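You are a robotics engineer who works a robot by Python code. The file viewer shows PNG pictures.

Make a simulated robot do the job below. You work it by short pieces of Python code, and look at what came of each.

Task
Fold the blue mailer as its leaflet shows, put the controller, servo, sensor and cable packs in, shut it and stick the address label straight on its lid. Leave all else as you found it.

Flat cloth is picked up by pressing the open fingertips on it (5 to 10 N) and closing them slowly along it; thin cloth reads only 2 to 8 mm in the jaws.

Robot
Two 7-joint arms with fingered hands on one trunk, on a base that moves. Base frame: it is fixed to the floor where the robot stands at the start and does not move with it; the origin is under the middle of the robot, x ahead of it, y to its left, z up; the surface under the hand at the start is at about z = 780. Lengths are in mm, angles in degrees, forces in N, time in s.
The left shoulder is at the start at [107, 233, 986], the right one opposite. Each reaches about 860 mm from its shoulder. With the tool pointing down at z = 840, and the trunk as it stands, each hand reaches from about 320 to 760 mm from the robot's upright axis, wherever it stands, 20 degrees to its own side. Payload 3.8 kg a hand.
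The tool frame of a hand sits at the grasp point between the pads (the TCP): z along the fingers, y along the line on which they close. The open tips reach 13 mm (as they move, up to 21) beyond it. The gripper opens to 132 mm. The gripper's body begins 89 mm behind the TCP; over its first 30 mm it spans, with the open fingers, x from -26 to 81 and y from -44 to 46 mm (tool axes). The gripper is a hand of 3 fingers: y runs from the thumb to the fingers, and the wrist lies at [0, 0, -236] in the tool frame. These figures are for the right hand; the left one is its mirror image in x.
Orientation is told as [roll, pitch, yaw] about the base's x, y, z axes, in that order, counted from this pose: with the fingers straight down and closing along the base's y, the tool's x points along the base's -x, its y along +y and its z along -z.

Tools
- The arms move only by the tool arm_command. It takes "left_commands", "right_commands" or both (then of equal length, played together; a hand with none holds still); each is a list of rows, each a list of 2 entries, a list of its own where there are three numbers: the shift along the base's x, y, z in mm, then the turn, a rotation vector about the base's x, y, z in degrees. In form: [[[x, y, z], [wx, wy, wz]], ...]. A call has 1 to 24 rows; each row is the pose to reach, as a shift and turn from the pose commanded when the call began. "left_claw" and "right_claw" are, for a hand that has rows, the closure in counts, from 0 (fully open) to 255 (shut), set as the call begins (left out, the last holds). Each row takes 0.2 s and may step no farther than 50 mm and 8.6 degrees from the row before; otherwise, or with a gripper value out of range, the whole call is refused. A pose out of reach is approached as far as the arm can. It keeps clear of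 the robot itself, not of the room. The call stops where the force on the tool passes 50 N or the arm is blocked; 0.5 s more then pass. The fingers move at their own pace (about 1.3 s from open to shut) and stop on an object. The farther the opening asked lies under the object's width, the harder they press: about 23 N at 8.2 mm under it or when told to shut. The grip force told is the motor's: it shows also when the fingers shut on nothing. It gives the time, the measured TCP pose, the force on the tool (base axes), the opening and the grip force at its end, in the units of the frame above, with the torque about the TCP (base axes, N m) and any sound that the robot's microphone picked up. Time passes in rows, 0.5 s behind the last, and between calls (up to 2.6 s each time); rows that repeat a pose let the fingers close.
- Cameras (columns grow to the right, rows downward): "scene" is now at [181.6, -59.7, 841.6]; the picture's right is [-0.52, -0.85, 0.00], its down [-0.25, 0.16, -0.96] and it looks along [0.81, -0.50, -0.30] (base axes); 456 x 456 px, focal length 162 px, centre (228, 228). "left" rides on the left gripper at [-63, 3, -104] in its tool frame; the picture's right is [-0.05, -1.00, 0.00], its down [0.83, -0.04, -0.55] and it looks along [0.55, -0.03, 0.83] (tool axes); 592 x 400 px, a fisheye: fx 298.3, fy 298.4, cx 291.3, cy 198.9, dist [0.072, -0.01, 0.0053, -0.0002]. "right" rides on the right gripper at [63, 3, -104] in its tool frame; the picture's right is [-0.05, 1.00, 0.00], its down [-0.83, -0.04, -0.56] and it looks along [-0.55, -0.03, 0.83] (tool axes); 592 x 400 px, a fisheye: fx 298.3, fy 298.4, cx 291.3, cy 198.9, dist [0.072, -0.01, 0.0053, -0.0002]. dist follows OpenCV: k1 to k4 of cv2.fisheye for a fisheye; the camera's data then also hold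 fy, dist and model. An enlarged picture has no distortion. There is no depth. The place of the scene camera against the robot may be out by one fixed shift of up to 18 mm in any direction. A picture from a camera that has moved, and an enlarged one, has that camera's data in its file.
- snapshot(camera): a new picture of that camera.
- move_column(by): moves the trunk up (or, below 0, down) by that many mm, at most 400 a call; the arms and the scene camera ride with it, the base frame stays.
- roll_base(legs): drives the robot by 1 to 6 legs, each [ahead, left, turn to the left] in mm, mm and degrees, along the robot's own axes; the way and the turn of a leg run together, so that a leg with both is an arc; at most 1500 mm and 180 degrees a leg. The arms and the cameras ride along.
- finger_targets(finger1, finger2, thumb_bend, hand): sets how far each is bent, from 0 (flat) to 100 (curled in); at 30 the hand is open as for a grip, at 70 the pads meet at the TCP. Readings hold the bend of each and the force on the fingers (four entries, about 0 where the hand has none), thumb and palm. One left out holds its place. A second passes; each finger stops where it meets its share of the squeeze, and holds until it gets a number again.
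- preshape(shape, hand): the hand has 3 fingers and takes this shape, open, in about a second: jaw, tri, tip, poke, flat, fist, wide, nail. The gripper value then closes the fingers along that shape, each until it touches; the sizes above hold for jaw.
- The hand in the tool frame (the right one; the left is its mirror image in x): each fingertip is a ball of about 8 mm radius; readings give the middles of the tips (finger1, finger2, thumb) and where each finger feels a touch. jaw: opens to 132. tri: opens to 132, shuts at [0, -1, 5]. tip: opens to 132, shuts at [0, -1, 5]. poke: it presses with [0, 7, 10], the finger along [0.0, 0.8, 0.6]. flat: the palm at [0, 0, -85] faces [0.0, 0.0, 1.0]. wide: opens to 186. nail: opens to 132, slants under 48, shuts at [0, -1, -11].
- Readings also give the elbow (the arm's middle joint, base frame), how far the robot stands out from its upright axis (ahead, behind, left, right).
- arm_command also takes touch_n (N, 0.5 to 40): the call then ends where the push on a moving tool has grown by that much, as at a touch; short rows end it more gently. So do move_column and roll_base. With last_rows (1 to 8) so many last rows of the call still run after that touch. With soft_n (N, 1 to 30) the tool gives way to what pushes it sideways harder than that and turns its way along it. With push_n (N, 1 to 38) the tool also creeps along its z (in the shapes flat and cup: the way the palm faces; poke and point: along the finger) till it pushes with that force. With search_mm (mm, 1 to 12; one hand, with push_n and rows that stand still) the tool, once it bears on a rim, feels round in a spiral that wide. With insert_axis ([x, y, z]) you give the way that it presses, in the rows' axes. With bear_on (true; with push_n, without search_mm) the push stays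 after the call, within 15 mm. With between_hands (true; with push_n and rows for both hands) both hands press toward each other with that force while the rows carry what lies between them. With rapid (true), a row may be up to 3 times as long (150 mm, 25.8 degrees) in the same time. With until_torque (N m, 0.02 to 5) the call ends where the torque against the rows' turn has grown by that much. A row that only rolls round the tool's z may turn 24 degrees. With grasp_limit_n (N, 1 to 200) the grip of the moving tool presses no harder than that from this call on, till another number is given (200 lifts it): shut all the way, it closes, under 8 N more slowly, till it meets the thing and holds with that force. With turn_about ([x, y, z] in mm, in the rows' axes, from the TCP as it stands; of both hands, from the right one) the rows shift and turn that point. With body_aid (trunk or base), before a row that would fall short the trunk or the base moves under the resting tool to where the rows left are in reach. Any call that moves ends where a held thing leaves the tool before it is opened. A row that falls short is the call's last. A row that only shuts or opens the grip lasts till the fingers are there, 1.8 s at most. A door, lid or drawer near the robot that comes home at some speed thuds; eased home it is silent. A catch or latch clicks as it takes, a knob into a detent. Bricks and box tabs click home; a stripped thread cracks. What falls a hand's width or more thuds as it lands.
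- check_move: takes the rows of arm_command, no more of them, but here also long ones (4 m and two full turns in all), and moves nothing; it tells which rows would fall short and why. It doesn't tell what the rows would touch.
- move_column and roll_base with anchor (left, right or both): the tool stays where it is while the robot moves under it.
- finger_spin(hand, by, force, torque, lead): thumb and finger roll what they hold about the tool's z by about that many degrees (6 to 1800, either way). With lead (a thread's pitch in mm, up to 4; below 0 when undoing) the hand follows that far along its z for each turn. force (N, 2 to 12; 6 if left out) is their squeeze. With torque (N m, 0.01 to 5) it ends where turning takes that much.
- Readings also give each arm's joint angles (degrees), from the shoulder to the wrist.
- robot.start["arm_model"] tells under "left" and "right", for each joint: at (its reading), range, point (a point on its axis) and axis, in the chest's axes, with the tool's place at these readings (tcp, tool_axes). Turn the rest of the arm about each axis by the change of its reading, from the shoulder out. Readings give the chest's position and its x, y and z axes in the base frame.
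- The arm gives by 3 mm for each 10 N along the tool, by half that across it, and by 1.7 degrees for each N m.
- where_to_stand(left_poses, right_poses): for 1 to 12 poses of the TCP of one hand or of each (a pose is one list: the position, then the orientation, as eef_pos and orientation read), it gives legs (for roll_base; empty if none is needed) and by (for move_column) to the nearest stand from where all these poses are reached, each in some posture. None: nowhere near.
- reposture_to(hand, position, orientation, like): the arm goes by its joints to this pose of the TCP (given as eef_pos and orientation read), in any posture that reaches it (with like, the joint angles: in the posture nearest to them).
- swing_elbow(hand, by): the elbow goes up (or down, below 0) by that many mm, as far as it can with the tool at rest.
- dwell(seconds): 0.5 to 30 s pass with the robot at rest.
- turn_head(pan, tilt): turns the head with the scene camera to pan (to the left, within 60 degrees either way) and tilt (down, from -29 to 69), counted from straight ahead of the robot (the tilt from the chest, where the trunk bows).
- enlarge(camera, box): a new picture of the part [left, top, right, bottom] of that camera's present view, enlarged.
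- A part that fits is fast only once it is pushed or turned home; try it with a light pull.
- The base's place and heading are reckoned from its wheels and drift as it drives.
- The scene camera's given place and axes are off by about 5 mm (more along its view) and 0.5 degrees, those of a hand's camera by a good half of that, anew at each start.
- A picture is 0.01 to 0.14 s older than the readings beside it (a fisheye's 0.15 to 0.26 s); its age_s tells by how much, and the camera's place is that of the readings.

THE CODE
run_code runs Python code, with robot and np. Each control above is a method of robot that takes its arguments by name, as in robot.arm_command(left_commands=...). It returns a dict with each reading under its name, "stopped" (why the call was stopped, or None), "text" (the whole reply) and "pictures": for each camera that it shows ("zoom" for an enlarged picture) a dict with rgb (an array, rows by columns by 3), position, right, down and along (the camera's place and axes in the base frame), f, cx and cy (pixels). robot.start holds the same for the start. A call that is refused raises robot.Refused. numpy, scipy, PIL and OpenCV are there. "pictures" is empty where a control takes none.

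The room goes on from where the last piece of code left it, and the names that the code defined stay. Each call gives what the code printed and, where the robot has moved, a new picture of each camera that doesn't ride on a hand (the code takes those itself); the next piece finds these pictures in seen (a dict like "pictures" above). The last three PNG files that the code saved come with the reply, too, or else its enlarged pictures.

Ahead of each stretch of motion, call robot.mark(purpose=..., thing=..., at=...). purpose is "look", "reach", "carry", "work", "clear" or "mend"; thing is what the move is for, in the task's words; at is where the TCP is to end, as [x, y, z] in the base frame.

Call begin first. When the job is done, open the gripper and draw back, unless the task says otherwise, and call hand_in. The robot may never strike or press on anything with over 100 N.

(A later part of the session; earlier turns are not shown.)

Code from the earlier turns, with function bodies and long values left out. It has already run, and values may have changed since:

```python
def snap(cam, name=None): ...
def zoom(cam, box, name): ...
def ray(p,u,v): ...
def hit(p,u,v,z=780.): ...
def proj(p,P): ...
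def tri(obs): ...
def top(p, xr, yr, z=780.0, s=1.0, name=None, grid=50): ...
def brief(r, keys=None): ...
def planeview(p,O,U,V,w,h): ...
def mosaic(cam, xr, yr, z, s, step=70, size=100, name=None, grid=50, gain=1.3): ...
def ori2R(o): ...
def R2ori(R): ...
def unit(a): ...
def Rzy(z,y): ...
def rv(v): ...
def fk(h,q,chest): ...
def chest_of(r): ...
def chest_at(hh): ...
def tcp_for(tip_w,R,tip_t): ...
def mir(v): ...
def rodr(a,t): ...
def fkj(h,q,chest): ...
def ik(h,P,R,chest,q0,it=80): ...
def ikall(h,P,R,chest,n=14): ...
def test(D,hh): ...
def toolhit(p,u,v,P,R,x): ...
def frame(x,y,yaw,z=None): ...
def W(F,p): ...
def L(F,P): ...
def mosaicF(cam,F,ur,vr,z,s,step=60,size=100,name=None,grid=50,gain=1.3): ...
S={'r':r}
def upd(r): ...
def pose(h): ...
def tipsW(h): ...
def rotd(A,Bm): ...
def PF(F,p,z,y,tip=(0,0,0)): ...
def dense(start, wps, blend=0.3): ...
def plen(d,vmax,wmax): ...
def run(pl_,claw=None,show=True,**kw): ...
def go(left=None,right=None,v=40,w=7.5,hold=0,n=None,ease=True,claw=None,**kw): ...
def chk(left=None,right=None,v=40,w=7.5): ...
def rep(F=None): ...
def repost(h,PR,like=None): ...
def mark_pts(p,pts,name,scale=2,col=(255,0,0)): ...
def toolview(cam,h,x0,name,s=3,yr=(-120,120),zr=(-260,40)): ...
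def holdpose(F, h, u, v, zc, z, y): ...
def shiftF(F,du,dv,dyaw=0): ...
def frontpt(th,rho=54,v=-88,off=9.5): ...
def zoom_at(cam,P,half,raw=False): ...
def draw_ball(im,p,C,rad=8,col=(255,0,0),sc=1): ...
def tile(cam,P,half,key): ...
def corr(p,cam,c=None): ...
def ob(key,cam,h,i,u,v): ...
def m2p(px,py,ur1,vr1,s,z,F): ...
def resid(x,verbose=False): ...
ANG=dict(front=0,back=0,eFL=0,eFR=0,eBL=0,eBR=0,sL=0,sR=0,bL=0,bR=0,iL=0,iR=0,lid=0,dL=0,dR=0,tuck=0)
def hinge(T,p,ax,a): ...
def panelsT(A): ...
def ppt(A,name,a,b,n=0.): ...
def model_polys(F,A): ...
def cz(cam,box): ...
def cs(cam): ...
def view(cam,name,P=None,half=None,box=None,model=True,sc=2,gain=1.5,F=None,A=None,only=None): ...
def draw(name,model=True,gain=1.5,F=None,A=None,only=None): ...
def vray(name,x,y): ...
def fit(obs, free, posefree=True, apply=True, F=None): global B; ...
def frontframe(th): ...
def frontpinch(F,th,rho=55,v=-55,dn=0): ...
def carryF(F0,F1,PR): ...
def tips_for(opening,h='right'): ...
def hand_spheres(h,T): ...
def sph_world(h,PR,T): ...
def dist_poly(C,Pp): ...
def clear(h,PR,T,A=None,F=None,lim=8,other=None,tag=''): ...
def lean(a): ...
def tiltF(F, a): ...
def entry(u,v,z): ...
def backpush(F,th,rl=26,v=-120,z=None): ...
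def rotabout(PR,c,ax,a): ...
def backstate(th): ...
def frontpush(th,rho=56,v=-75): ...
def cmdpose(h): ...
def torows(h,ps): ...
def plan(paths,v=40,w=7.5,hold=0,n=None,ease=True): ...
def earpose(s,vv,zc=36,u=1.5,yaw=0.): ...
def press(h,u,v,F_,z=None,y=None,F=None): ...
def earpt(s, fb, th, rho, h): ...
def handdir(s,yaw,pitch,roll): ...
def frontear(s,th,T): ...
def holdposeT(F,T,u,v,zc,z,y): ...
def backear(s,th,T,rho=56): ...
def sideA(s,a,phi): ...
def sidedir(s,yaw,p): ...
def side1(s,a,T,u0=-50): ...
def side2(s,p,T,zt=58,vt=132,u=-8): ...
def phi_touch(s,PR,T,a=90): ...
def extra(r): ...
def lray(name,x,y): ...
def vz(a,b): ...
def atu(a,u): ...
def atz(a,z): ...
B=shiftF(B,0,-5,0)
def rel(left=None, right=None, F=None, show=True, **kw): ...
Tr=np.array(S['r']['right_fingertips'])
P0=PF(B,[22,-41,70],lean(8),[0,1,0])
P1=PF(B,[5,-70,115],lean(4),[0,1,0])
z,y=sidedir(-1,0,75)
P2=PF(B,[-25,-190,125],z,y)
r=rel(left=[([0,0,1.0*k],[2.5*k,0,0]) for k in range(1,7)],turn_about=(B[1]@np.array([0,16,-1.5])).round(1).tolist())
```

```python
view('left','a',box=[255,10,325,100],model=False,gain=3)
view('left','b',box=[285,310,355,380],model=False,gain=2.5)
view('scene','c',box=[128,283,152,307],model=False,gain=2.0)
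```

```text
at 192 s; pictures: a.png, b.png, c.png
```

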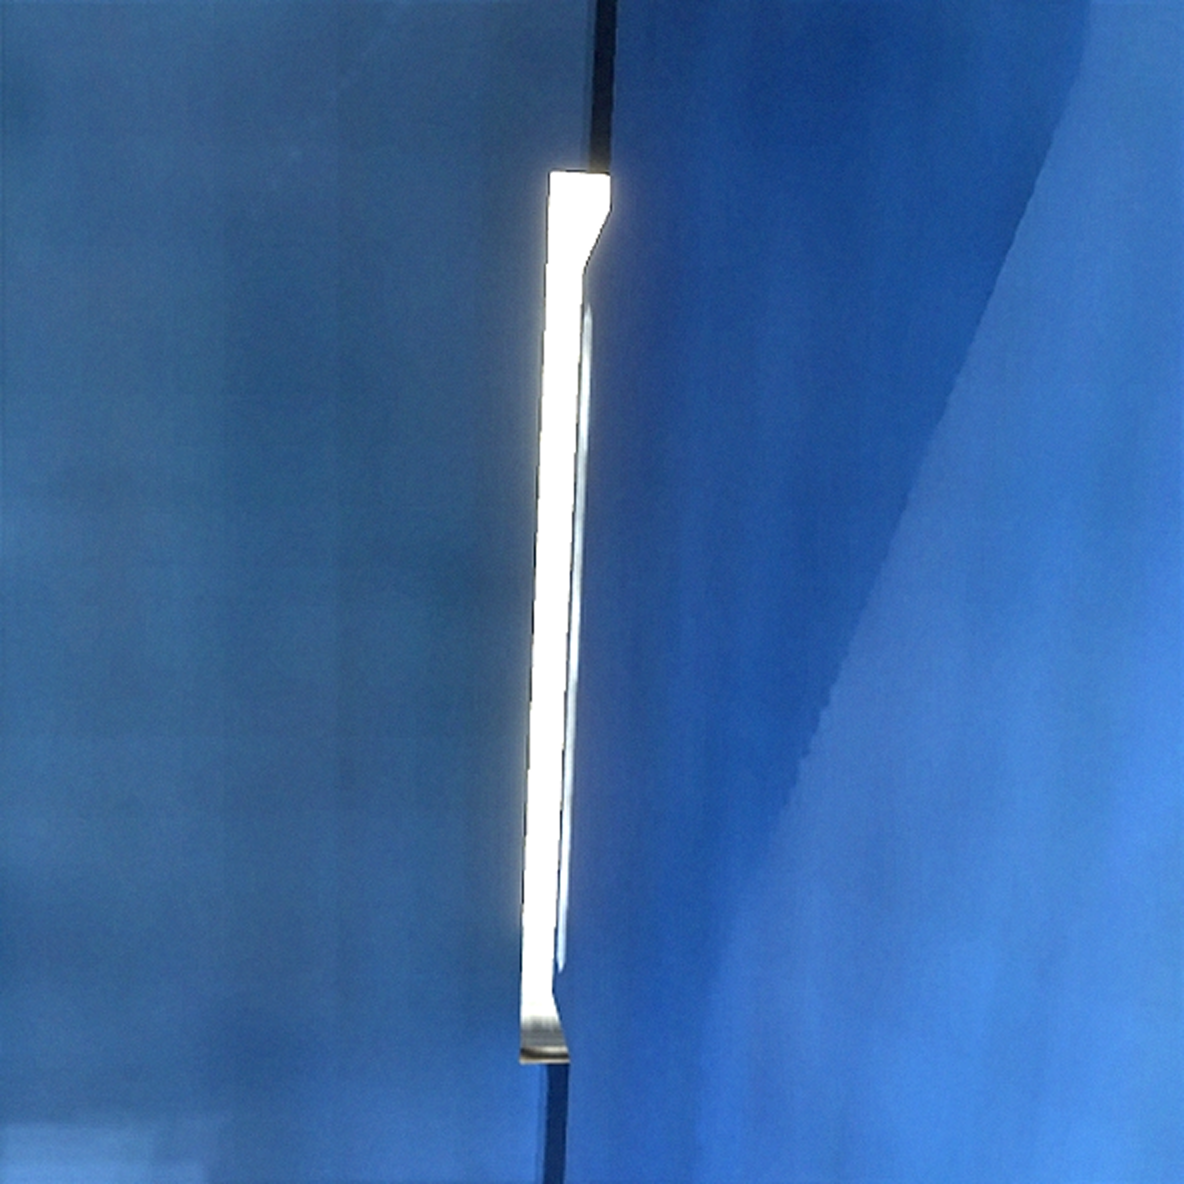

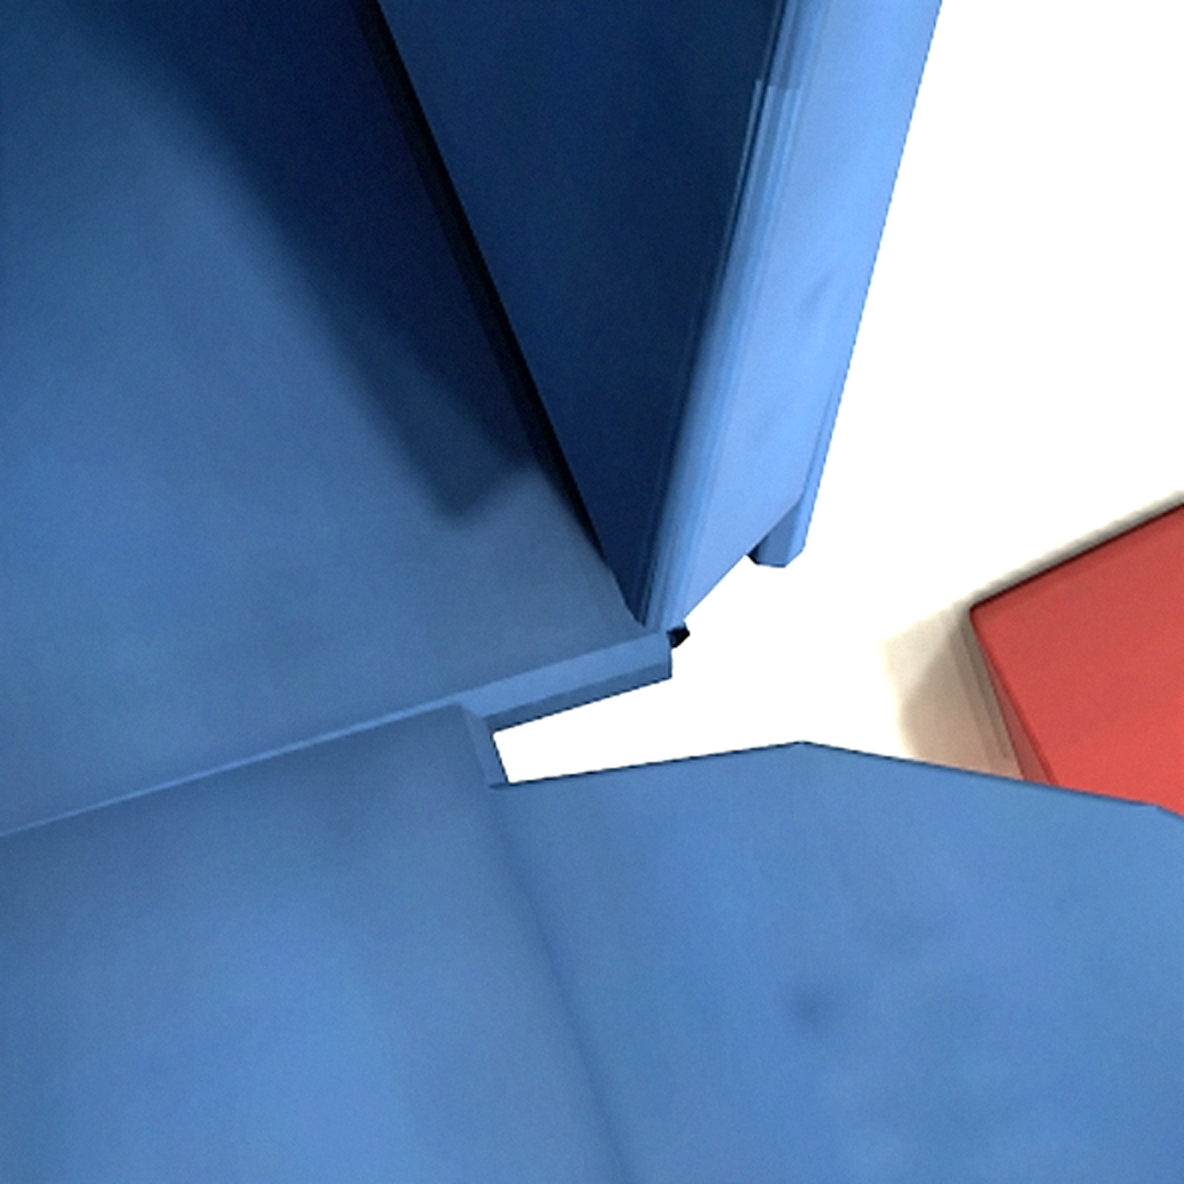

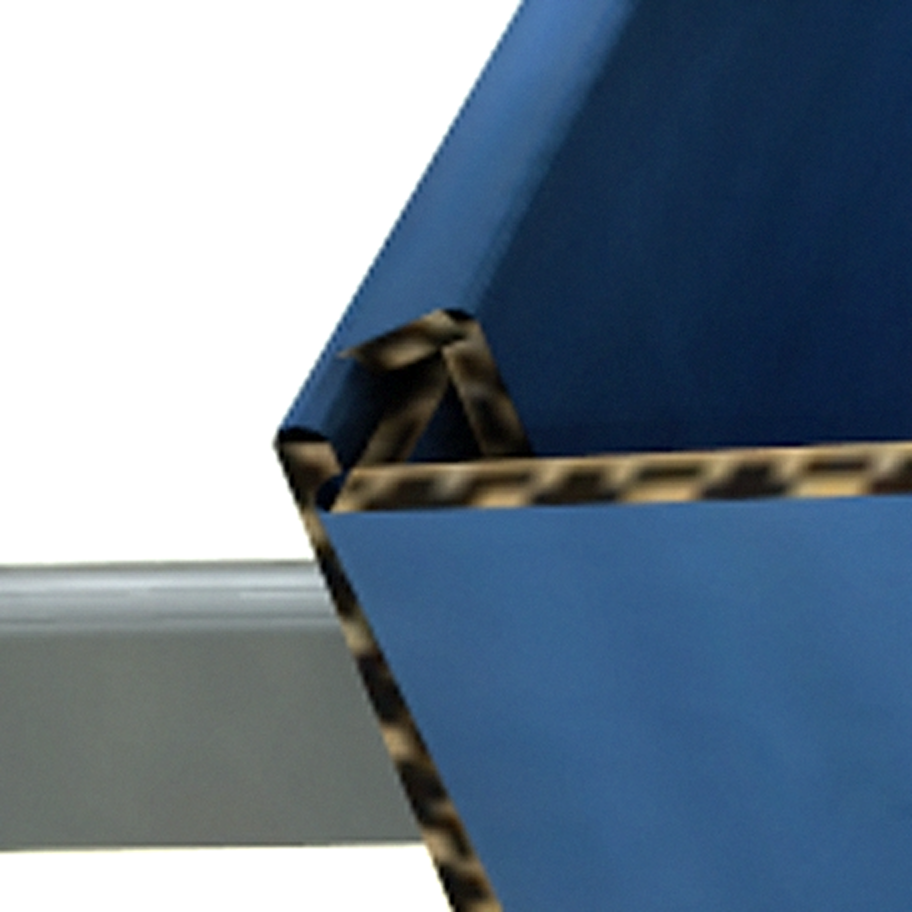

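```python
def handgap(a,b):
    n1,C1,r1=sph_world(*a); n2,C2,r2=sph_world(*b)
    d=np.linalg.norm(C1[:,None]-C2[None],axis=-1)-r1[:,None]-r2[None]; i,j=np.unravel_index(d.argmin(),d.shape); return round(d.min(),1),n1[i],n2[j]
TL=np.array(S['r']['left_fingertips']); Lnow=('left',pose('left'),TL)
Tc=tips_for(8)
def bridgepose(s,u,yaw,pitch,roll,zc=90,T=Tc,k=1,vv=114):
    ya,pi_=np.radians([yaw,pitch]); z=np.array([np.cos(ya)*np.cos(pi_),np.sin(ya)*np.cos(pi_),-np.sin(pi_)]); y=np.array([-np.sin(ya),np.cos(ya),0]); x=np.cross(y,z)
    y=y*np.cos(np.radians(roll))+x*np.sin(np.radians(roll))
    return PF(B,[u,s*vv,zc],z,y,T[k])
for lp in (0,-15,-30):
    LP=('left',rotabout(pose('left'),W(B,[4,117,47]),B[1][:,0],lp),TL); out=[]
    for u in (-40,-30):
        for yaw in (-20,0,15,30,45):
            for pitch in (5,15,25):
                for roll in (-20,0,20):
                    out.append((handgap(('right',bridgepose(1,u,yaw,pitch,roll),Tc),LP),u,yaw,pitch,roll))
    for u in (-40,-30):
        print(lp,sorted([o for o in out if o[1]==u],key=lambda o:-o[0][0])[:4])
```

```text
0 [((np.float64(31.5), 'f2tip', 'thJ2'), -40, -20, 25, -20), ((np.float64(31.5), 'f1tip', 'f1tip'), -40, -20, 25, 0), ((np.float64(27.9), 'f1tip', 'f1tip'), -40, -20, 15, -20), ((np.float64(27.3), 'f1tip', 'f1tip'), -40, -20, 15, 0)]
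0 [((np.float64(23.0), 'f2tip', 'thm'), -30, -20, 25, 0), ((np.float64(22.2), 'f2d', 'thJ2'), -30, -20, 25, -20), ((np.float64(20.4), 'f1tip', 'thJ3'), -30, -20, 15, -20), ((np.float64(19.4), 'f1tip', 'f1tip'), -30, -20, 15, 0)]
-15 [((np.float64(30.0), 'thtip', 'f1J3'), -40, -20, 25, -20), ((np.float64(29.8), 'thtip', 'f1m'), -40, -20, 25, 0), ((np.float64(26.5), 'f1tip', 'f1tip'), -40, -20, 15, -20), ((np.float64(26.3), 'f1tip', 'f1d'), -40, -20, 15, 20)]
-15 [((np.float64(20.6), 'thtip', 'f1J3'), -30, -20, 25, -20), ((np.float64(20.5), 'thtip', 'f1m'), -30, -20, 25, 0), ((np.float64(18.4), 'thtip', 'f1J2'), -30, -20, 25, 20), ((np.float64(17.8), 'f1tip', 'f1tip'), -30, -20, 15, 0)]
-30 [((np.float64(24.5), 'f2tip', 'f1J3'), -40, -20, 15, -20), ((np.float64(24.5), 'f2tip', 'f1J3'), -40, -20, 25, 0), ((np.float64(24.2), 'f1tip', 'f1d'), -40, -20, 15, 0), ((np.float64(24.0), 'thtip', 'f1J2'), -40, -20, 25, 20)]
-30 [((np.float64(17.9), 'f2tip', 'f1J3'), -30, -20, 25, 0), ((np.float64(17.2), 'f2p', 'cam'), -30, -20, 25, -20), ((np.float64(15.4), 'f1tip', 'f1d'), -30, -20, 15, 0), ((np.float64(15.2), 'thtip', 'f1J3'), -30, -20, 15, -20)]
at 192 s; pictures: none, as the robot has not moved
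```

```python
for yaw in (-20,-10,0,10,20):
    print(yaw,[(p,handgap(('right',bridgepose(1,-35,yaw,p,0),Tc),Lnow)) for p in (5,15,25)])
print(L(B,np.array(S['r']['left_elbow'])), L(B,pose('left')[0]-236*pose('left')[1][:,2]), L(B,np.array(S['r']['chest position'])))
for yaw,p in ((0,15),(0,8),(-10,15),(10,8)):
    Pb=bridgepose(1,-35,yaw,p,0); Pa=bridgepose(1,-110,yaw,p,0,zc=102,vv=105); Pm=PF(B,[-130,-20,125],[0.6,0.2,-0.6],[0,1,0])
    print(yaw,p); chk(right=[Pm,Pa,Pb])
```

```text
-20 [(5, (np.float64(19.5), 'f1tip', 'f1tip')), (15, (np.float64(23.3), 'f1tip', 'f1tip')), (25, (np.float64(27.2), 'f2tip', 'thJ2'))]
-10 [(5, (np.float64(19.5), 'f1tip', 'f1tip')), (15, (np.float64(23.2), 'f1tip', 'f1tip')), (25, (np.float64(25.6), 'thJ2', 'cam'))]
0 [(5, (np.float64(18.1), 'thtip', 'f1m')), (15, (np.float64(19.9), 'thtip', 'f1m')), (25, (np.float64(21.8), 'thtip', 'f1m'))]
10 [(5, (np.float64(14.9), 'thtip', 'f1m')), (15, (np.float64(16.4), 'thtip', 'f1m')), (25, (np.float64(18.0), 'thtip', 'f1m'))]
20 [(5, (np.float64(12.4), 'thtip', 'f1J3')), (15, (np.float64(13.6), 'thtip', 'f1m')), (25, (np.float64(14.9), 'thtip', 'f1m'))]
[-121.8  293.7  325.1] [  4.1  28.3 268.7] [-479.2   -4.2  398.3]
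0 15
14 rows; right hand would fall short: row 7, 8, 9, 10, 11, 12, 13, 14 (row 7: the arm would meet the robot's body; short by 27.0 mm and 6.0 degrees; another posture of the arm reaches the last pose; with body_aid the robot looks for a place from which the rows are in reach)
right fingertips at the last pose, as now bent (base frame): [[235.0, -80.0, 847.0], [241.0, -79.0, 870.0], [251.0, -161.0, 859.0]]
0 8
15 rows; right hand would fall short: row 7, 8, 9, 10, 11, 12, 13, 14, 15 (row 7: the arm would meet the robot's body; short by 26.0 mm and 6.0 degrees; another posture of the arm reaches the last pose; with body_aid the robot looks for a place from which the rows are in reach)
right fingertips at the last pose, as now bent (base frame): [[238.0, -79.0, 847.0], [241.0, -79.0, 870.0], [252.0, -161.0, 859.0]]
-10 15
14 rows; right hand would fall short: row 6, 7, 8, 9, 10, 11, 12, 13, 14 (row 6: the arm would meet the robot's body; short by 6.0 mm and 1.0 degrees; another posture of the arm reaches the last pose; with body_aid the robot looks for a place from which the rows are in reach)
right fingertips at the last pose, as now bent (base frame): [[240.0, -78.0, 847.0], [246.0, -78.0, 870.0], [242.0, -161.0, 859.0]]
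10 8
14 rows; right hand would fall short: row 6, 7, 8, 9, 10, 11, 12, 13, 14 (row 6: the arm would meet the robot's body; short by 6.0 mm and 1.0 degrees; another posture of the arm reaches the last pose; with body_aid the robot looks for a place from which the rows are in reach)
right fingertips at the last pose, as now bent (base frame): [[233.0, -81.0, 847.0], [236.0, -80.0, 870.0], [262.0, -159.0, 859.0]]
at 192 s; pictures: scene
```

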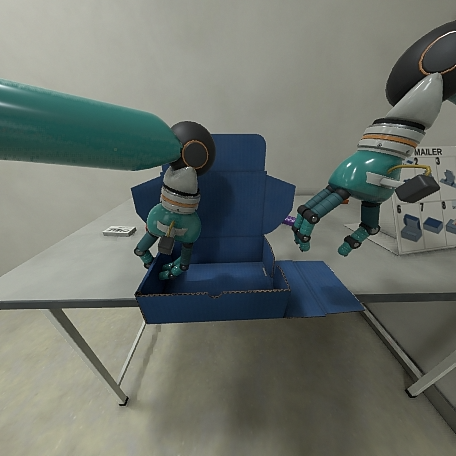

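```python
import io,contextlib
def boxgap(h,PR,T,skip=(),A=None,F=None):
    F=F or B; AA=dict(ANG); AA.update(A or {}); nm,C,rad=sph_world(h,PR,T); best=(99,'','')
    m=np.array([n not in skip for n in nm])
    for k,Pp in model_polys(F,AA).items():
        if k.startswith('slot'): continue
        d=(dist_poly(C,Pp)-rad-1.5)[m]; i=d.argmin()
        if d[i]<best[0]: best=(round(float(d[i]),1),np.array(nm)[m][i],k)
    return best
def chkq(left=None,right=None,v=40,w=7.5):
    f=io.StringIO()
    with contextlib.redirect_stdout(f): chk(left,right,v,w)
    return f.getvalue().split('\n')[0]
out=[]
for yaw in (35,45,55,65,75):
    for pitch in (5,15,25,35):
        for roll in (-30,0,30,60,90):
            k=1 if roll<45 else 2
            PR=bridgepose(1,-40,yaw,pitch,roll,k=k); tz=L(B,PR[0]+Tc@PR[1].T)[:,2]
            g=handgap(('right',PR,Tc),Lnow)
            if g[0]>6: out.append((yaw,pitch,roll,k,g,boxgap('right',PR,Tc,skip=('f2tip','f2d') if k==1 else ('thtip','thd')),tz.round(0)))
for o in out: print(o)
```

```text
(35, 5, -30, 1, (np.float64(12.3), 'thd', 'f1J3'), (-9.9, np.str_('thp'), 'front'), array([69., 90., 67.]))
(35, 5, 0, 1, (np.float64(7.1), 'thJ3', 'f1J2'), (-10.3, np.str_('f1m'), 'front'), array([66., 90., 78.]))
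(35, 5, 30, 1, (np.float64(8.2), 'thJ3', 'f1p'), (-5.8, np.str_('f1J2'), 'front'), array([69., 90., 92.]))
(35, 15, -30, 1, (np.float64(14.7), 'thtip', 'f1J3'), (-9.4, np.str_('f1d'), 'sL'), array([70., 90., 68.]))
(35, 15, 0, 1, (np.float64(8.5), 'thJ3', 'f1p'), (-8.5, np.str_('f1m'), 'front'), array([67., 90., 79.]))
(35, 15, 30, 1, (np.float64(7.3), 'thp', 'cam'), (-6.0, np.str_('f1m'), 'front'), array([70., 90., 92.]))
(35, 25, -30, 1, (np.float64(11.8), 'block', 'cam'), (-9.1, np.str_('f1d'), 'bL'), array([71., 90., 69.]))
(35, 25, 0, 1, (np.float64(8.9), 'thJ3', 'f1p'), (-6.1, np.str_('f1J3'), 'iL'), array([68., 90., 79.]))
(35, 35, 0, 1, (np.float64(6.2), 'body', 'cam'), (-4.8, np.str_('f1J3'), 'iL'), array([70., 90., 80.]))
(45, 5, -30, 1, (np.float64(8.4), 'thd', 'f1J3'), (-11.1, np.str_('thp'), 'front'), array([69., 90., 67.]))
(45, 15, -30, 1, (np.float64(11.1), 'thJ3', 'f1m'), (-8.9, np.str_('f1J3'), 'bL'), array([70., 90., 68.]))
(45, 25, -30, 1, (np.float64(8.7), 'block', 'cam'), (-8.7, np.str_('f1d'), 'iL'), array([71., 90., 69.]))
(75, 5, 60, 2, (np.float64(7.1), 'thJ2', 'cam'), (-22.0, np.str_('body'), 'front'), array([62., 74., 90.]))
at 192 s; pictures: none, as the robot has not moved
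```

```python
def bp(s,u,yaw,pitch,roll,T=Tc,vv=114,zc=90):
    PR=bridgepose(s,u,yaw,pitch,roll,k=0,T=T); k=int(L(B,PR[0]+T@PR[1].T)[:,2].argmin())
    return bridgepose(s,u,yaw,pitch,roll,k=k,T=T,vv=vv,zc=zc),k
res={}
for lp in (0,-20,-35):
    LP=('left',rotabout(pose('left'),W(B,[4,117,47]),B[1][:,0],lp),TL); out=[]
    for yaw in (30,45,60,75,90):
        for pitch in (10,20,30,40):
            for roll in (-90,-60,-30,0,30,60,90,120,150,180):
                PR,k=bp(1,-42,yaw,pitch,roll); n=('f1','f2','th')[k]
                g=handgap(('right',PR,Tc),LP)
                if g[0]>5:
                    bg=boxgap('right',PR,Tc,skip=(n+'tip',n+'d'))
                    if bg[0]>3: out.append((yaw,pitch,roll,k,float(g[0]),g[1],g[2],bg[0],str(bg[1]),bg[2]))
    res[lp]=out; print(lp); 
    for o in out: print('  ',o)
```

```text
0
   (30, 20, -30, 2, 20.5, 'block', 'cam', 5.9, 'thJ2', 'front')
   (30, 30, -30, 2, 11.7, 'thp', 'cam', 13.1, 'f1tip', 'sL')
   (30, 40, -60, 2, 7.8, 'block', 'cam', 10.9, 'thJ2', 'front')
   (45, 10, -30, 2, 18.8, 'block', 'cam', 3.8, 'thp', 'front')
   (45, 10, 150, 1, 13.0, 'f1p', 'cam', 3.6, 'f2p', 'front')
   (45, 20, -30, 2, 10.7, 'block', 'cam', 10.1, 'f1tip', 'sL')
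   (60, 20, -30, 2, 6.8, 'block', 'cam', 6.8, 'f1tip', 'sL')
-20
   (30, 10, 180, 1, 17.4, 'f1J3', 'cam', 11.9, 'f2p', 'front')
   (30, 20, -30, 2, 12.2, 'f2J2', 'cam', 5.9, 'thJ2', 'front')
   (30, 20, 150, 1, 12.3, 'thJ2', 'cam', 6.0, 'f2J2', 'front')
   (30, 20, 180, 1, 14.4, 'f1J2', 'cam', 16.6, 'f2J3', 'iL')
   (30, 30, -30, 2, 7.1, 'f2p', 'cam', 13.1, 'f1tip', 'sL')
   (30, 30, 150, 1, 7.1, 'thp', 'cam', 13.7, 'f2J2', 'front')
   (30, 30, 180, 1, 6.3, 'f1p', 'cam', 18.0, 'f2J3', 'iL')
   (45, 10, -30, 2, 12.0, 'f2m', 'cam', 3.8, 'thp', 'front')
   (45, 10, 150, 1, 9.1, 'f1J3', 'f1p', 3.6, 'f2p', 'front')
   (45, 10, 180, 1, 17.1, 'f1m', 'f1p', 14.5, 'f2p', 'front')
   (45, 20, -30, 2, 7.2, 'f2J2', 'cam', 10.1, 'f1tip', 'sL')
   (45, 20, 150, 1, 7.4, 'thJ2', 'cam', 12.9, 'f2p', 'front')
   (45, 20, 180, 1, 14.3, 'f1m', 'f1p', 17.7, 'f2J3', 'bL')
   (45, 30, 180, 1, 9.2, 'f1J2', 'f1p', 17.9, 'thtip', 'bL')
   (60, 10, 180, 1, 7.6, 'f1J2', 'f1p', 14.6, 'block', 'front')
-35
   (30, 10, 180, 1, 17.9, 'f1d', 'f1p', 11.9, 'f2p', 'front')
   (30, 20, 180, 1, 14.2, 'f1J3', 'f1p', 16.6, 'f2J3', 'iL')
   (30, 30, 180, 1, 9.8, 'f1J3', 'f1p', 18.0, 'f2J3', 'iL')
   (30, 40, 180, 1, 6.0, 'f1J3', 'f1p', 19.1, 'thtip', 'sL')
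   (45, 10, -30, 2, 9.1, 'f2J3', 'cam', 3.8, 'thp', 'front')
   (45, 10, 150, 1, 6.6, 'f1J3', 'f1J2', 3.6, 'f2p', 'front')
   (45, 10, 180, 1, 12.7, 'f1J3', 'f1p', 14.5, 'f2p', 'front')
   (45, 20, 180, 1, 9.9, 'f1J3', 'f1p', 17.7, 'f2J3', 'bL')
   (45, 30, 60, 0, 5.7, 'thJ3', 'f1p', 3.8, 'f1J3', 'iL')
   (45, 30, 180, 1, 6.6, 'f1J3', 'f1p', 17.9, 'thtip', 'bL')
   (60, 10, 180, 1, 7.7, 'f1J3', 'f1p', 14.6, 'block', 'front')
   (60, 20, -30, 2, 8.0, 'f2J3', 'cam', 6.8, 'f1tip', 'sL')
   (60, 20, 180, 1, 6.0, 'f1J3', 'f1p', 16.0, 'thtip', 'bL')
   (75, 10, -30, 2, 7.3, 'thJ3', 'f1m', 4.5, 'f1tip', 'bL')
   (75, 20, -30, 2, 5.5, 'thm', 'f1J2', 4.4, 'f1tip', 'bL')
   (90, 10, -60, 2, 7.6, 'thJ3', 'f1m', 9.3, 'cam', 'front')
   (90, 20, -60, 2, 7.0, 'thm', 'f1m', 12.3, 'thJ3', 'iL')
at 192 s; pictures: none, as the robot has not moved
```

```python
for yaw,pitch,roll in ((30,25,-30),(35,22,-35),(40,22,-30),(45,18,-30),(35,30,-45),(50,18,-35)):
    Pb,k=bp(1,-44,yaw,pitch,roll); Pu,_=bp(1,-46,yaw,pitch,roll,zc=98)
    Pa=(Pu[0]+B[1]@np.array([-55,-25,2]),Pu[1]); Pm=(W(B,[-140,-40,125]),Pu[1])
    print(yaw,pitch,roll,k,[handgap(('right',p,Tc),Lnow)[0] for p in (Pm,Pa,Pu,Pb)],boxgap('right',Pb,Tc,skip=('thtip','thd')),chkq(right=[Pm,Pa,Pu,Pb])[:150])
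```

```text
30 25 -30 2 [np.float64(91.2), np.float64(34.1), np.float64(12.6), np.float64(18.7)] (8.8, np.str_('thJ2'), 'front') 15 rows; right hand would fall short: row 7, 8, 9, 10, 12 (row 7: joint 4 at its end (1 is at the shoulder); short by 9.0 mm and 3.0 degrees; another 
35 22 -35 2 [np.float64(92.1), np.float64(32.6), np.float64(15.7), np.float64(16.1)] (6.1, np.str_('thJ2'), 'front') 15 rows; right hand would fall short: row 8, 9, 10 (row 8: the arm would meet the robot's body; short by 11.0 mm and 4.0 degrees; another posture of t
40 22 -30 2 [np.float64(91.9), np.float64(35.8), np.float64(12.3), np.float64(14.1)] (11.2, np.str_('f1tip'), 'bL') 15 rows; every row is in reach
45 18 -30 2 [np.float64(93.0), np.float64(36.3), np.float64(15.7), np.float64(13.7)] (10.1, np.str_('f1tip'), 'bL') 15 rows; every row is in reach
35 30 -45 2 [np.float64(91.5), np.float64(28.2), np.float64(11.3), np.float64(10.5)] (7.5, np.str_('thJ2'), 'front') 14 rows; right hand would fall short: row 7, 8, 11, 12, 13, 14 (row 7: joint 4 at its end (1 is at the shoulder); short by 14.0 mm and 4.0 degrees; an
50 18 -35 2 [np.float64(93.3), np.float64(34.7), np.float64(15.2), np.float64(10.9)] (10.6, np.str_('thp'), 'front') 15 rows; every row is in reach
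at 192 s; pictures: scene
```

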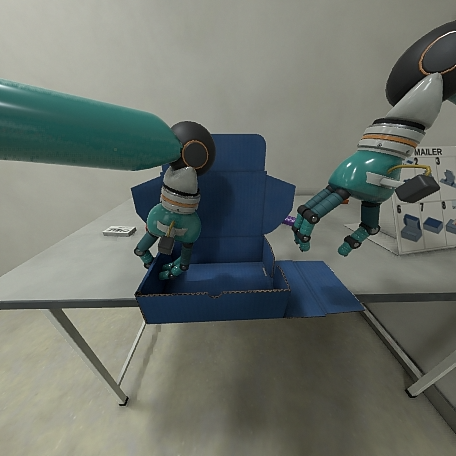

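```python
Pb,k=bp(1,-44,45,18,-30); Pu,_=bp(1,-44,45,18,-30,zc=99,vv=113)
Pa=(Pu[0]+B[1]@np.array([-45,-35,4]),Pu[1]); Pm=(W(B,[-120,-30,135]),Pu[1])
pl=plan({'right':[Pm,Pa,Pu]})
print([(boxgap('right',p,Tc if i>5 else Tr)[0],float(handgap(('right',p,Tc),Lnow)[0])) for i,p in enumerate(pl['right'])])
ok=min(boxgap('right',p,Tc if i>5 else Tr)[0] for i,p in enumerate(pl['right']))>4 and 'every row' in chkq(right=[Pm,Pa,Pu])
print(ok)
if ok:
    robot.mark(purpose='reach',thing='mailer left wall top',at=Pu[0].round(0).tolist())
    r=run(pl,claw={'right':244})
    view('scene','c',box=[110,215,230,335],model=False,gain=1.8)
    view('left','a',model=False,gain=2)
```

```text
[(49.4, 158.9), (47.2, 146.9), (48.8, 137.2), (47.6, 130.4), (34.1, 126.5), (25.6, 116.5), (36.2, 107.4), (39.7, 92.9), (44.8, 80.7), (48.0, 66.7), (38.1, 35.1), (28.0, 13.9), (18.0, 20.4), (12.4, 20.2), (9.9, 14.5)]
True
t 195.6 stopped: None
 left tcp [  3.3 105.1  45.4] z [-0.0, 0.32, -0.95] y [0.0, -0.95, -0.32] F [-0.9  0.6 10.6] open 11.8 ff [13.5, 10.5, 0.0, 0.0, 24.4, 0.0]
      tips [[-7.9, 106.8, 44.5], [15.2, 106.3, 43.9], [4.0, 127.0, 48.7]] q [78, 33, -76, 85, 70, -98, -20]
 right tcp [-54.8 120.8 107.3] z [0.67, 0.67, -0.31] y [-0.5, 0.72, 0.48] F [ 0.6 -0.3  0.7] open 7.6 ff [0.0, 0.0, 0.1, 0.0, 0.1, 0.0]
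      tips [[-63.8, 134.5, 101.4], [-51.0, 130.7, 122.1], [-45.2, 113.5, 99.6]] q [28, 14, -53, 114, -5, -44, -31]
at 196 s; pictures: scene, c.png, a.png
```

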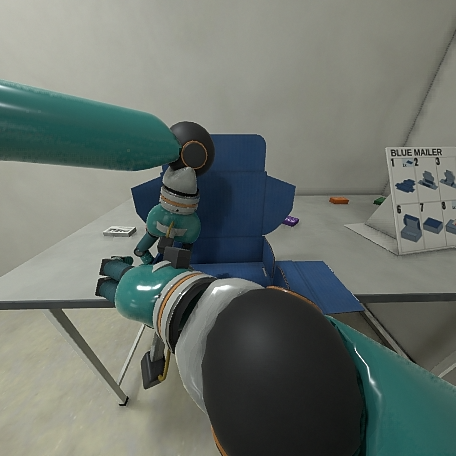

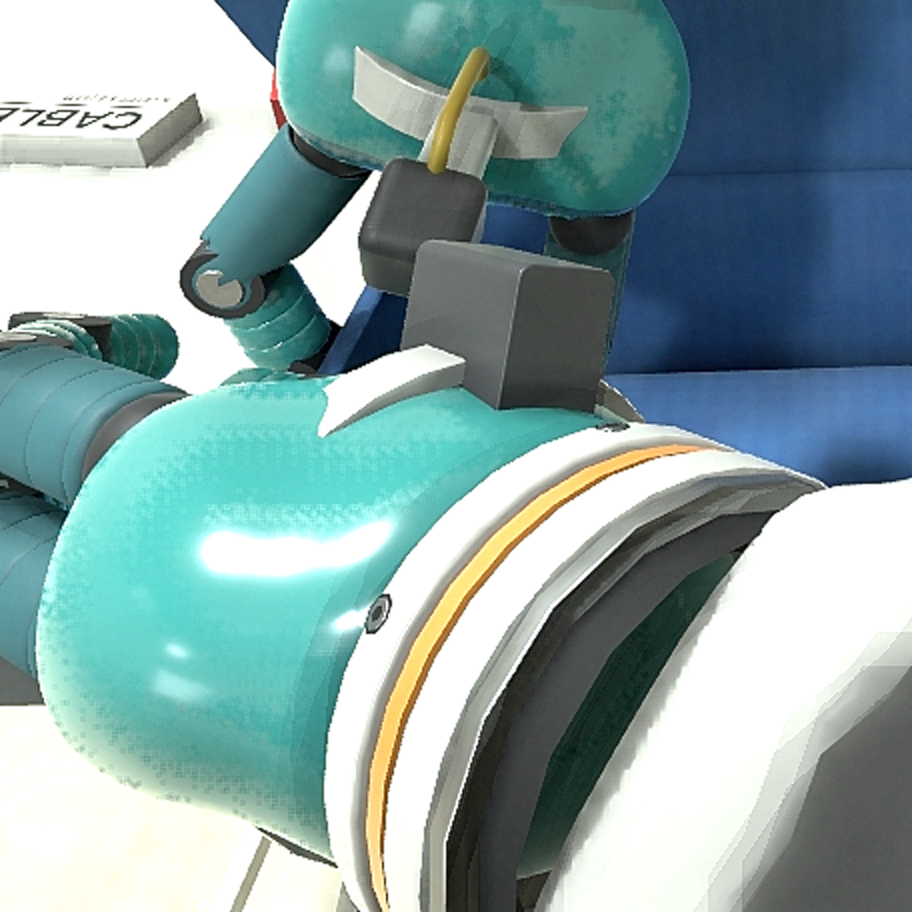

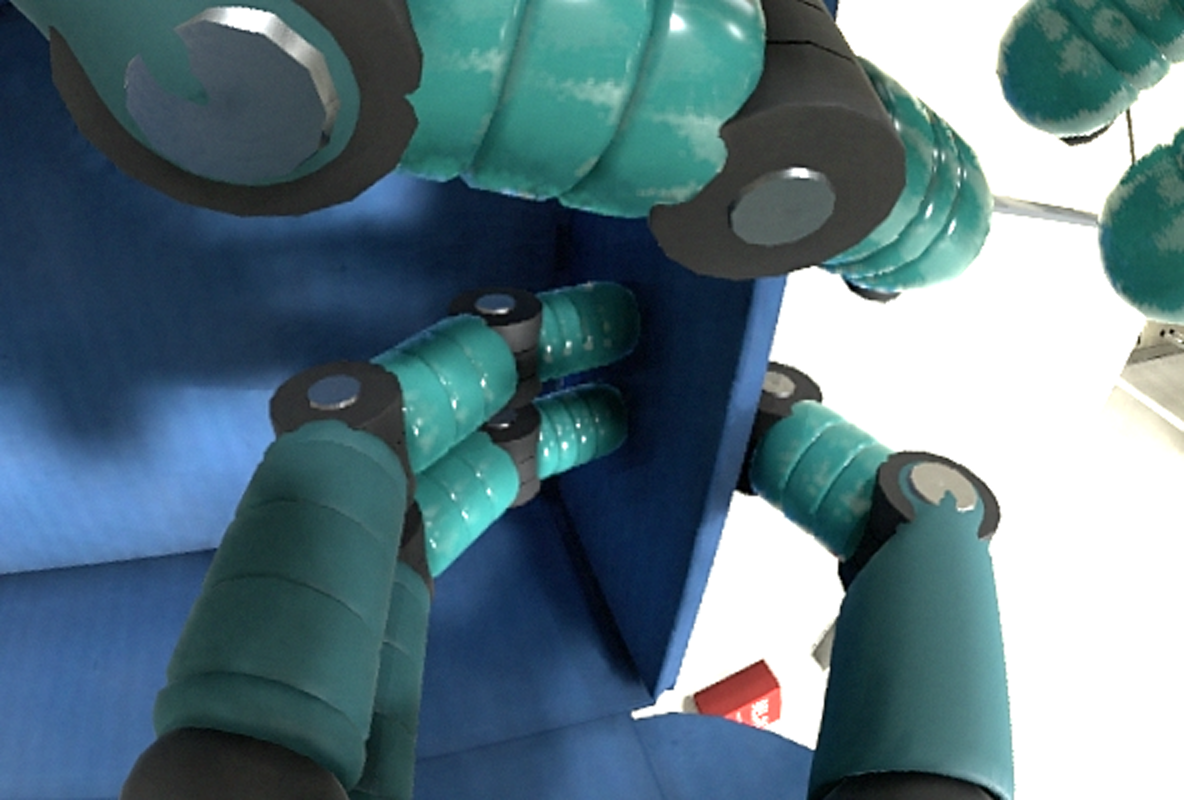

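```python
view('right','a',model=True,gain=1.8,only=['bL','iL','sL','front'])
view('right','b',P=[-45,114,88],half=28,model=True,gain=1.8,only=['bL','iL','sL','front'])
```

```text
at 196 s; pictures: a.png, b.png
```

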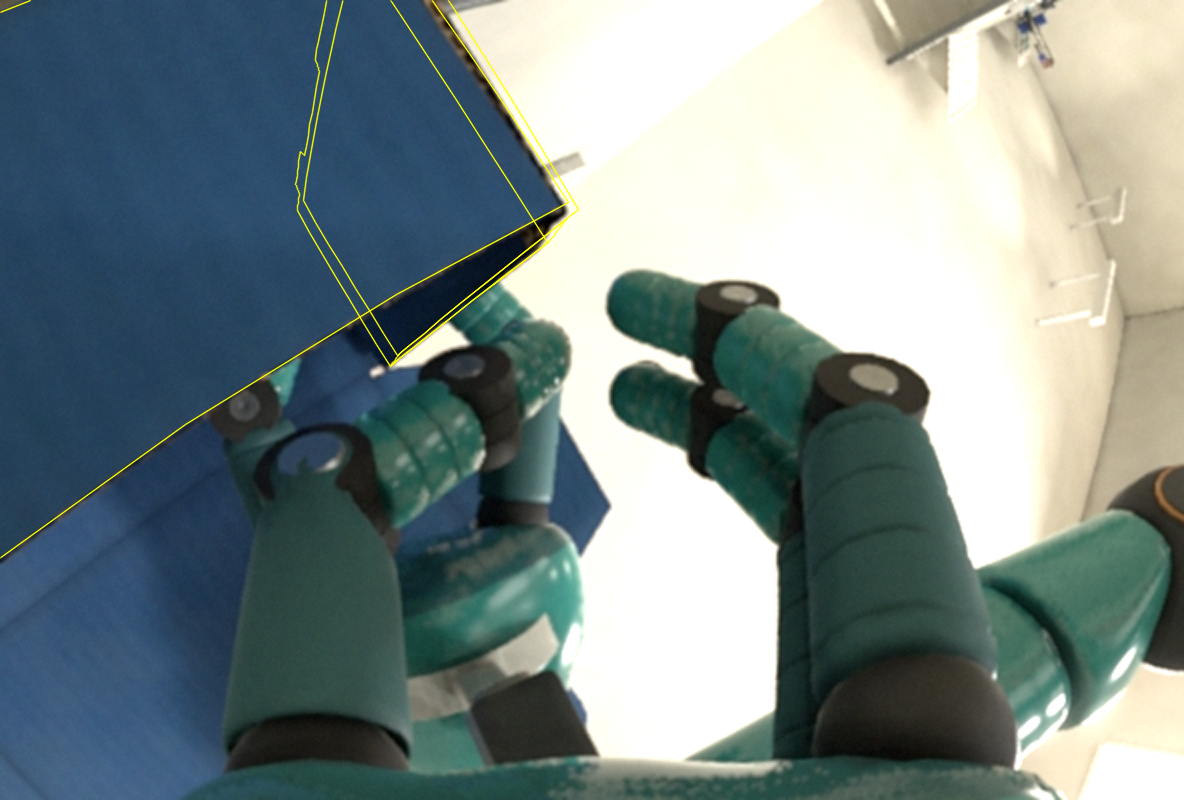

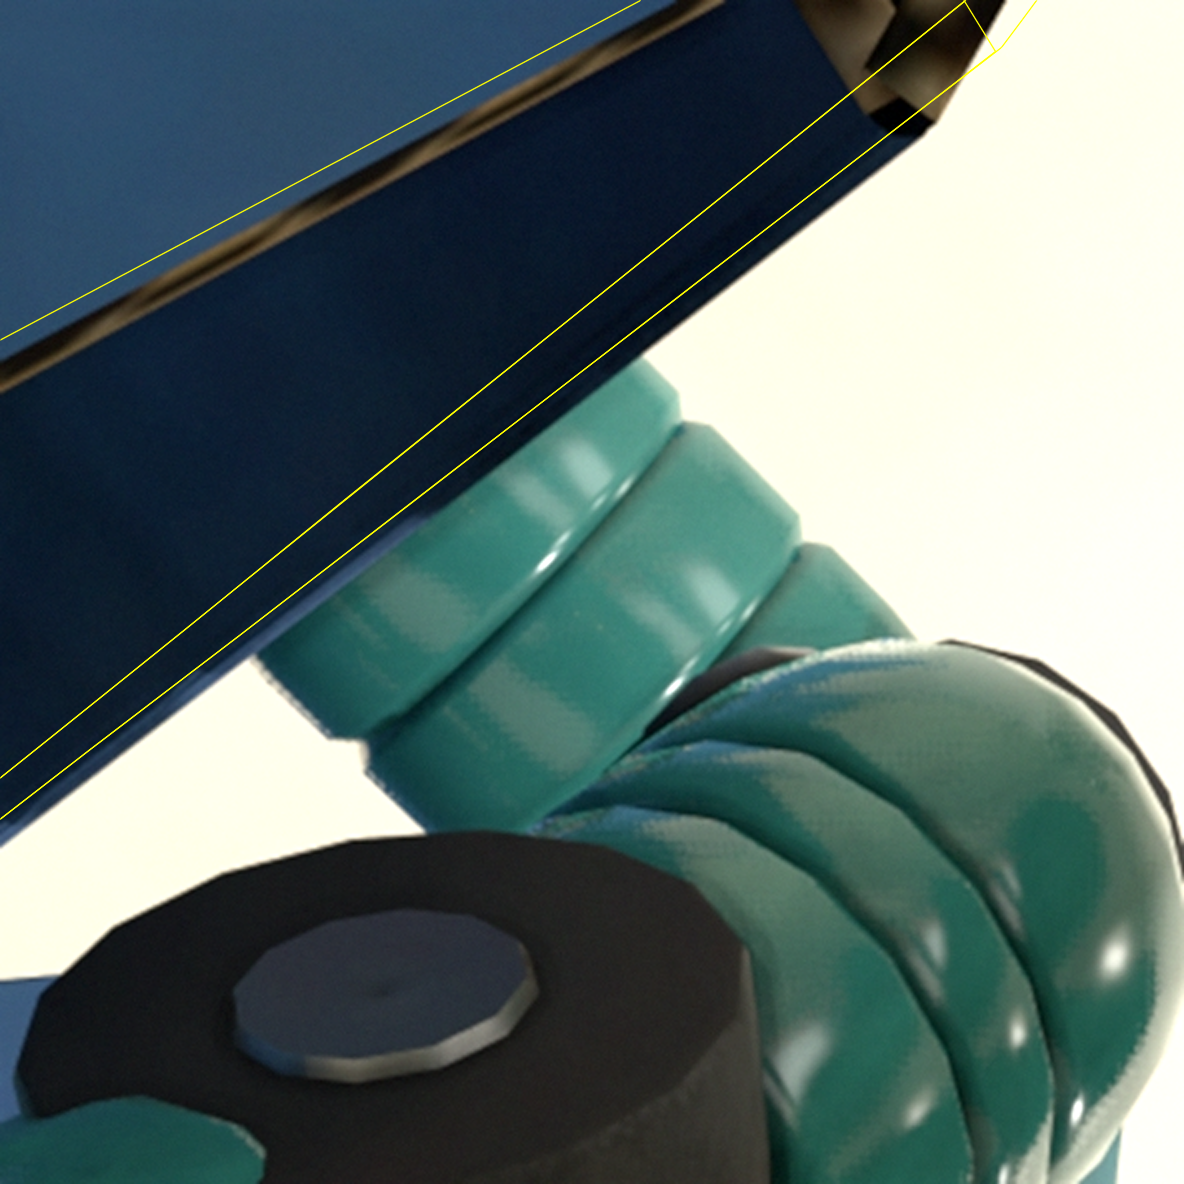

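```python
robot.mark(purpose='work',thing='mailer left inner wall tabs',at=(pose('right')[0]+[0,0,-12]).round(0).tolist())
zs=[5,9,12,15,18]
r=rel(right=[([min(6,1.0*d),-min(1.5,0.3*d),-d],[0,0,0]) for d in zs],left=[([0,0,-min(4,d*0.4)],[0,0,0]) for d in zs])
view('right','b',P=[-45,114,88],half=40,model=True,gain=1.8,only=['bL','iL','sL','front'])
view('left','a',model=False,gain=2)
```

```text
t 197.1 stopped: None
 left tcp [  4.6 103.1  43.8] z [-0.0, 0.32, -0.95] y [0.0, -0.95, -0.32] F [-3.5 -0.  17.1] open 13.5 ff [12.3, 10.9, 0.0, 0.1, 23.4, 0.0]
      tips [[-7.6, 106.1, 43.6], [16.5, 105.1, 43.8], [4.3, 125.8, 48.9]] q [78, 33, -76, 84, 70, -98, -20]
 right tcp [-48.3 117.9  94.6] z [0.68, 0.67, -0.3] y [-0.51, 0.72, 0.47] F [ 2.2 -2.9 11.6] open 8.4 ff [0.1, 0.0, 0.0, 0.1, 11.3, 0.0]
      tips [[-57.1, 131.6, 88.6], [-44.7, 127.7, 109.5], [-40.3, 111.8, 87.7]] q [27, 15, -53, 111, -6, -40, -31]
["left joints allow a turn about the tool's z of: [150.0, -200.0]", "right joints allow a turn about the tool's z of: [70.0, -280.0]"]
at 197 s; pictures: scene, b.png, a.png
```

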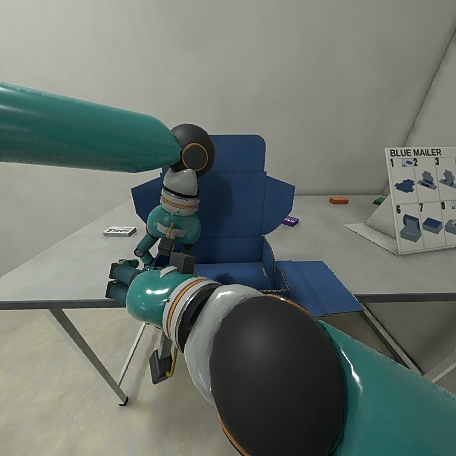

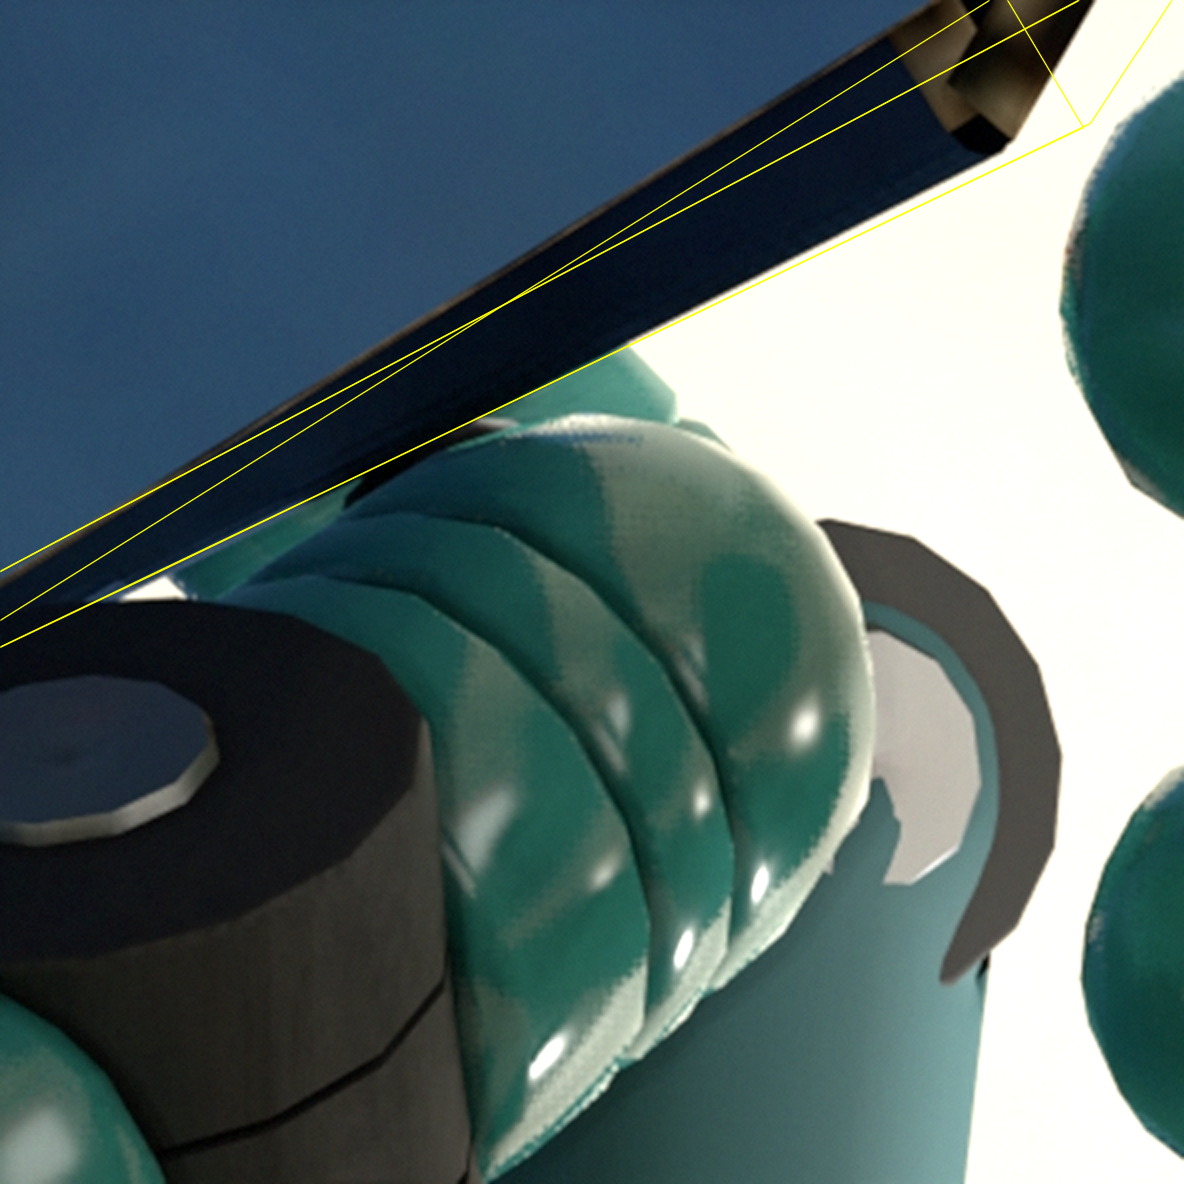

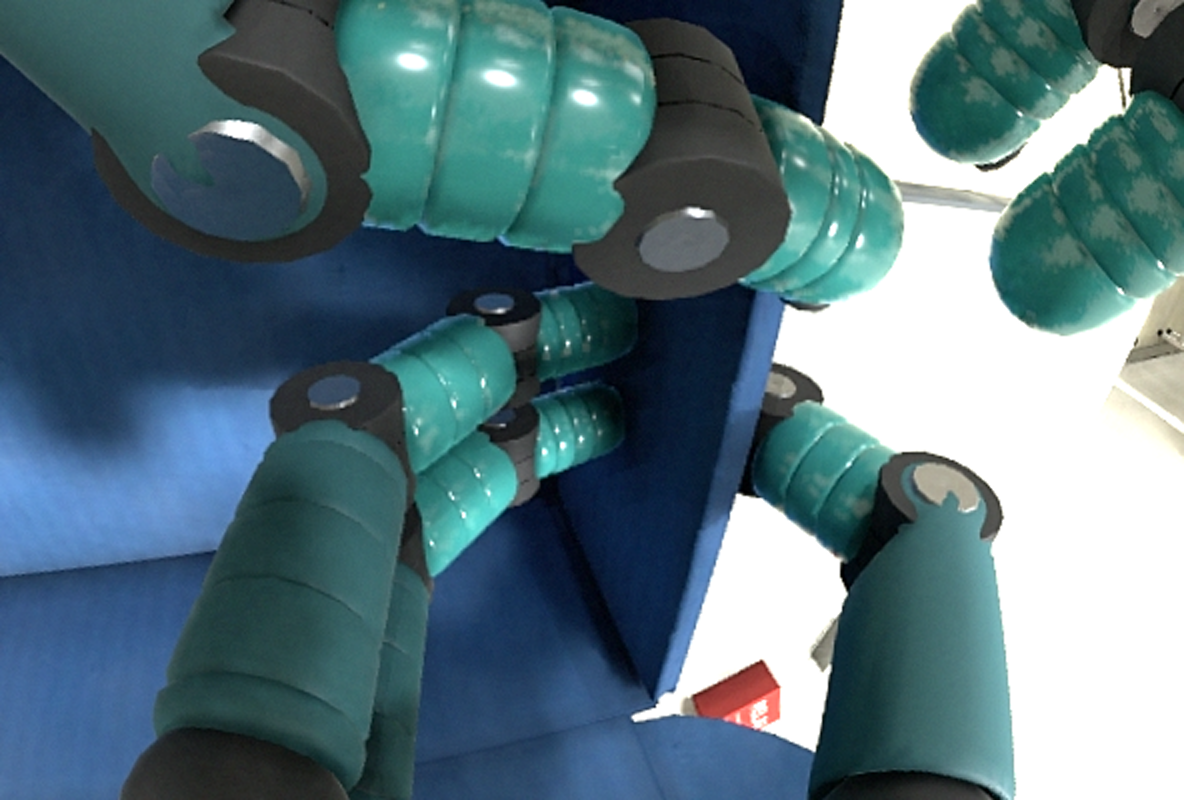

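```python
zs=[2.5,5,7.5,9,9]
r=rel(right=[([0,0,-d],[0,0,0]) for d in zs],left=[([0,0,0],[0,0,0]) for d in zs],grasp_limit_n=13)
print(r['right_touch'])
view('left','b',box=[285,310,355,380],model=False,gain=2.5)
view('right','a',P=[-74,116,78],half=15,model=False,gain=1.8)
```

```text
t 198.6 stopped: None heard: click, click
 left tcp [  5.1 103.8  42.2] z [-0.0, 0.33, -0.95] y [0.0, -0.95, -0.33] F [-1.2  0.6 13.1] open 13.0 ff [6.2, 6.5, 0.1, 0.1, 13.7, 0.1]
      tips [[-7.6, 105.2, 40.9], [17.0, 106.0, 40.0], [4.9, 126.5, 47.4]] q [78, 33, -76, 84, 70, -98, -20]
 right tcp [-47.4 119.   93.1] z [0.68, 0.68, -0.29] y [-0.52, 0.72, 0.47] F [ 1.3 -4.4 21.2] open 7.8 ff [0.0, 0.0, 0.0, 0.1, 22.0, 0.1]
      tips [[-56.2, 132.8, 87.1], [-44.0, 128.8, 108.1], [-39.2, 113.0, 86.3]] q [27, 15, -53, 110, -6, -39, -31]
["left joints allow a turn about the tool's z of: [150.0, -200.0]", "right joints allow a turn about the tool's z of: [70.0, -280.0]", 'heard: click, click']
[None, None, [5.4, -14.9, 10.5]]
at 199 s; pictures: scene, b.png, a.png
```

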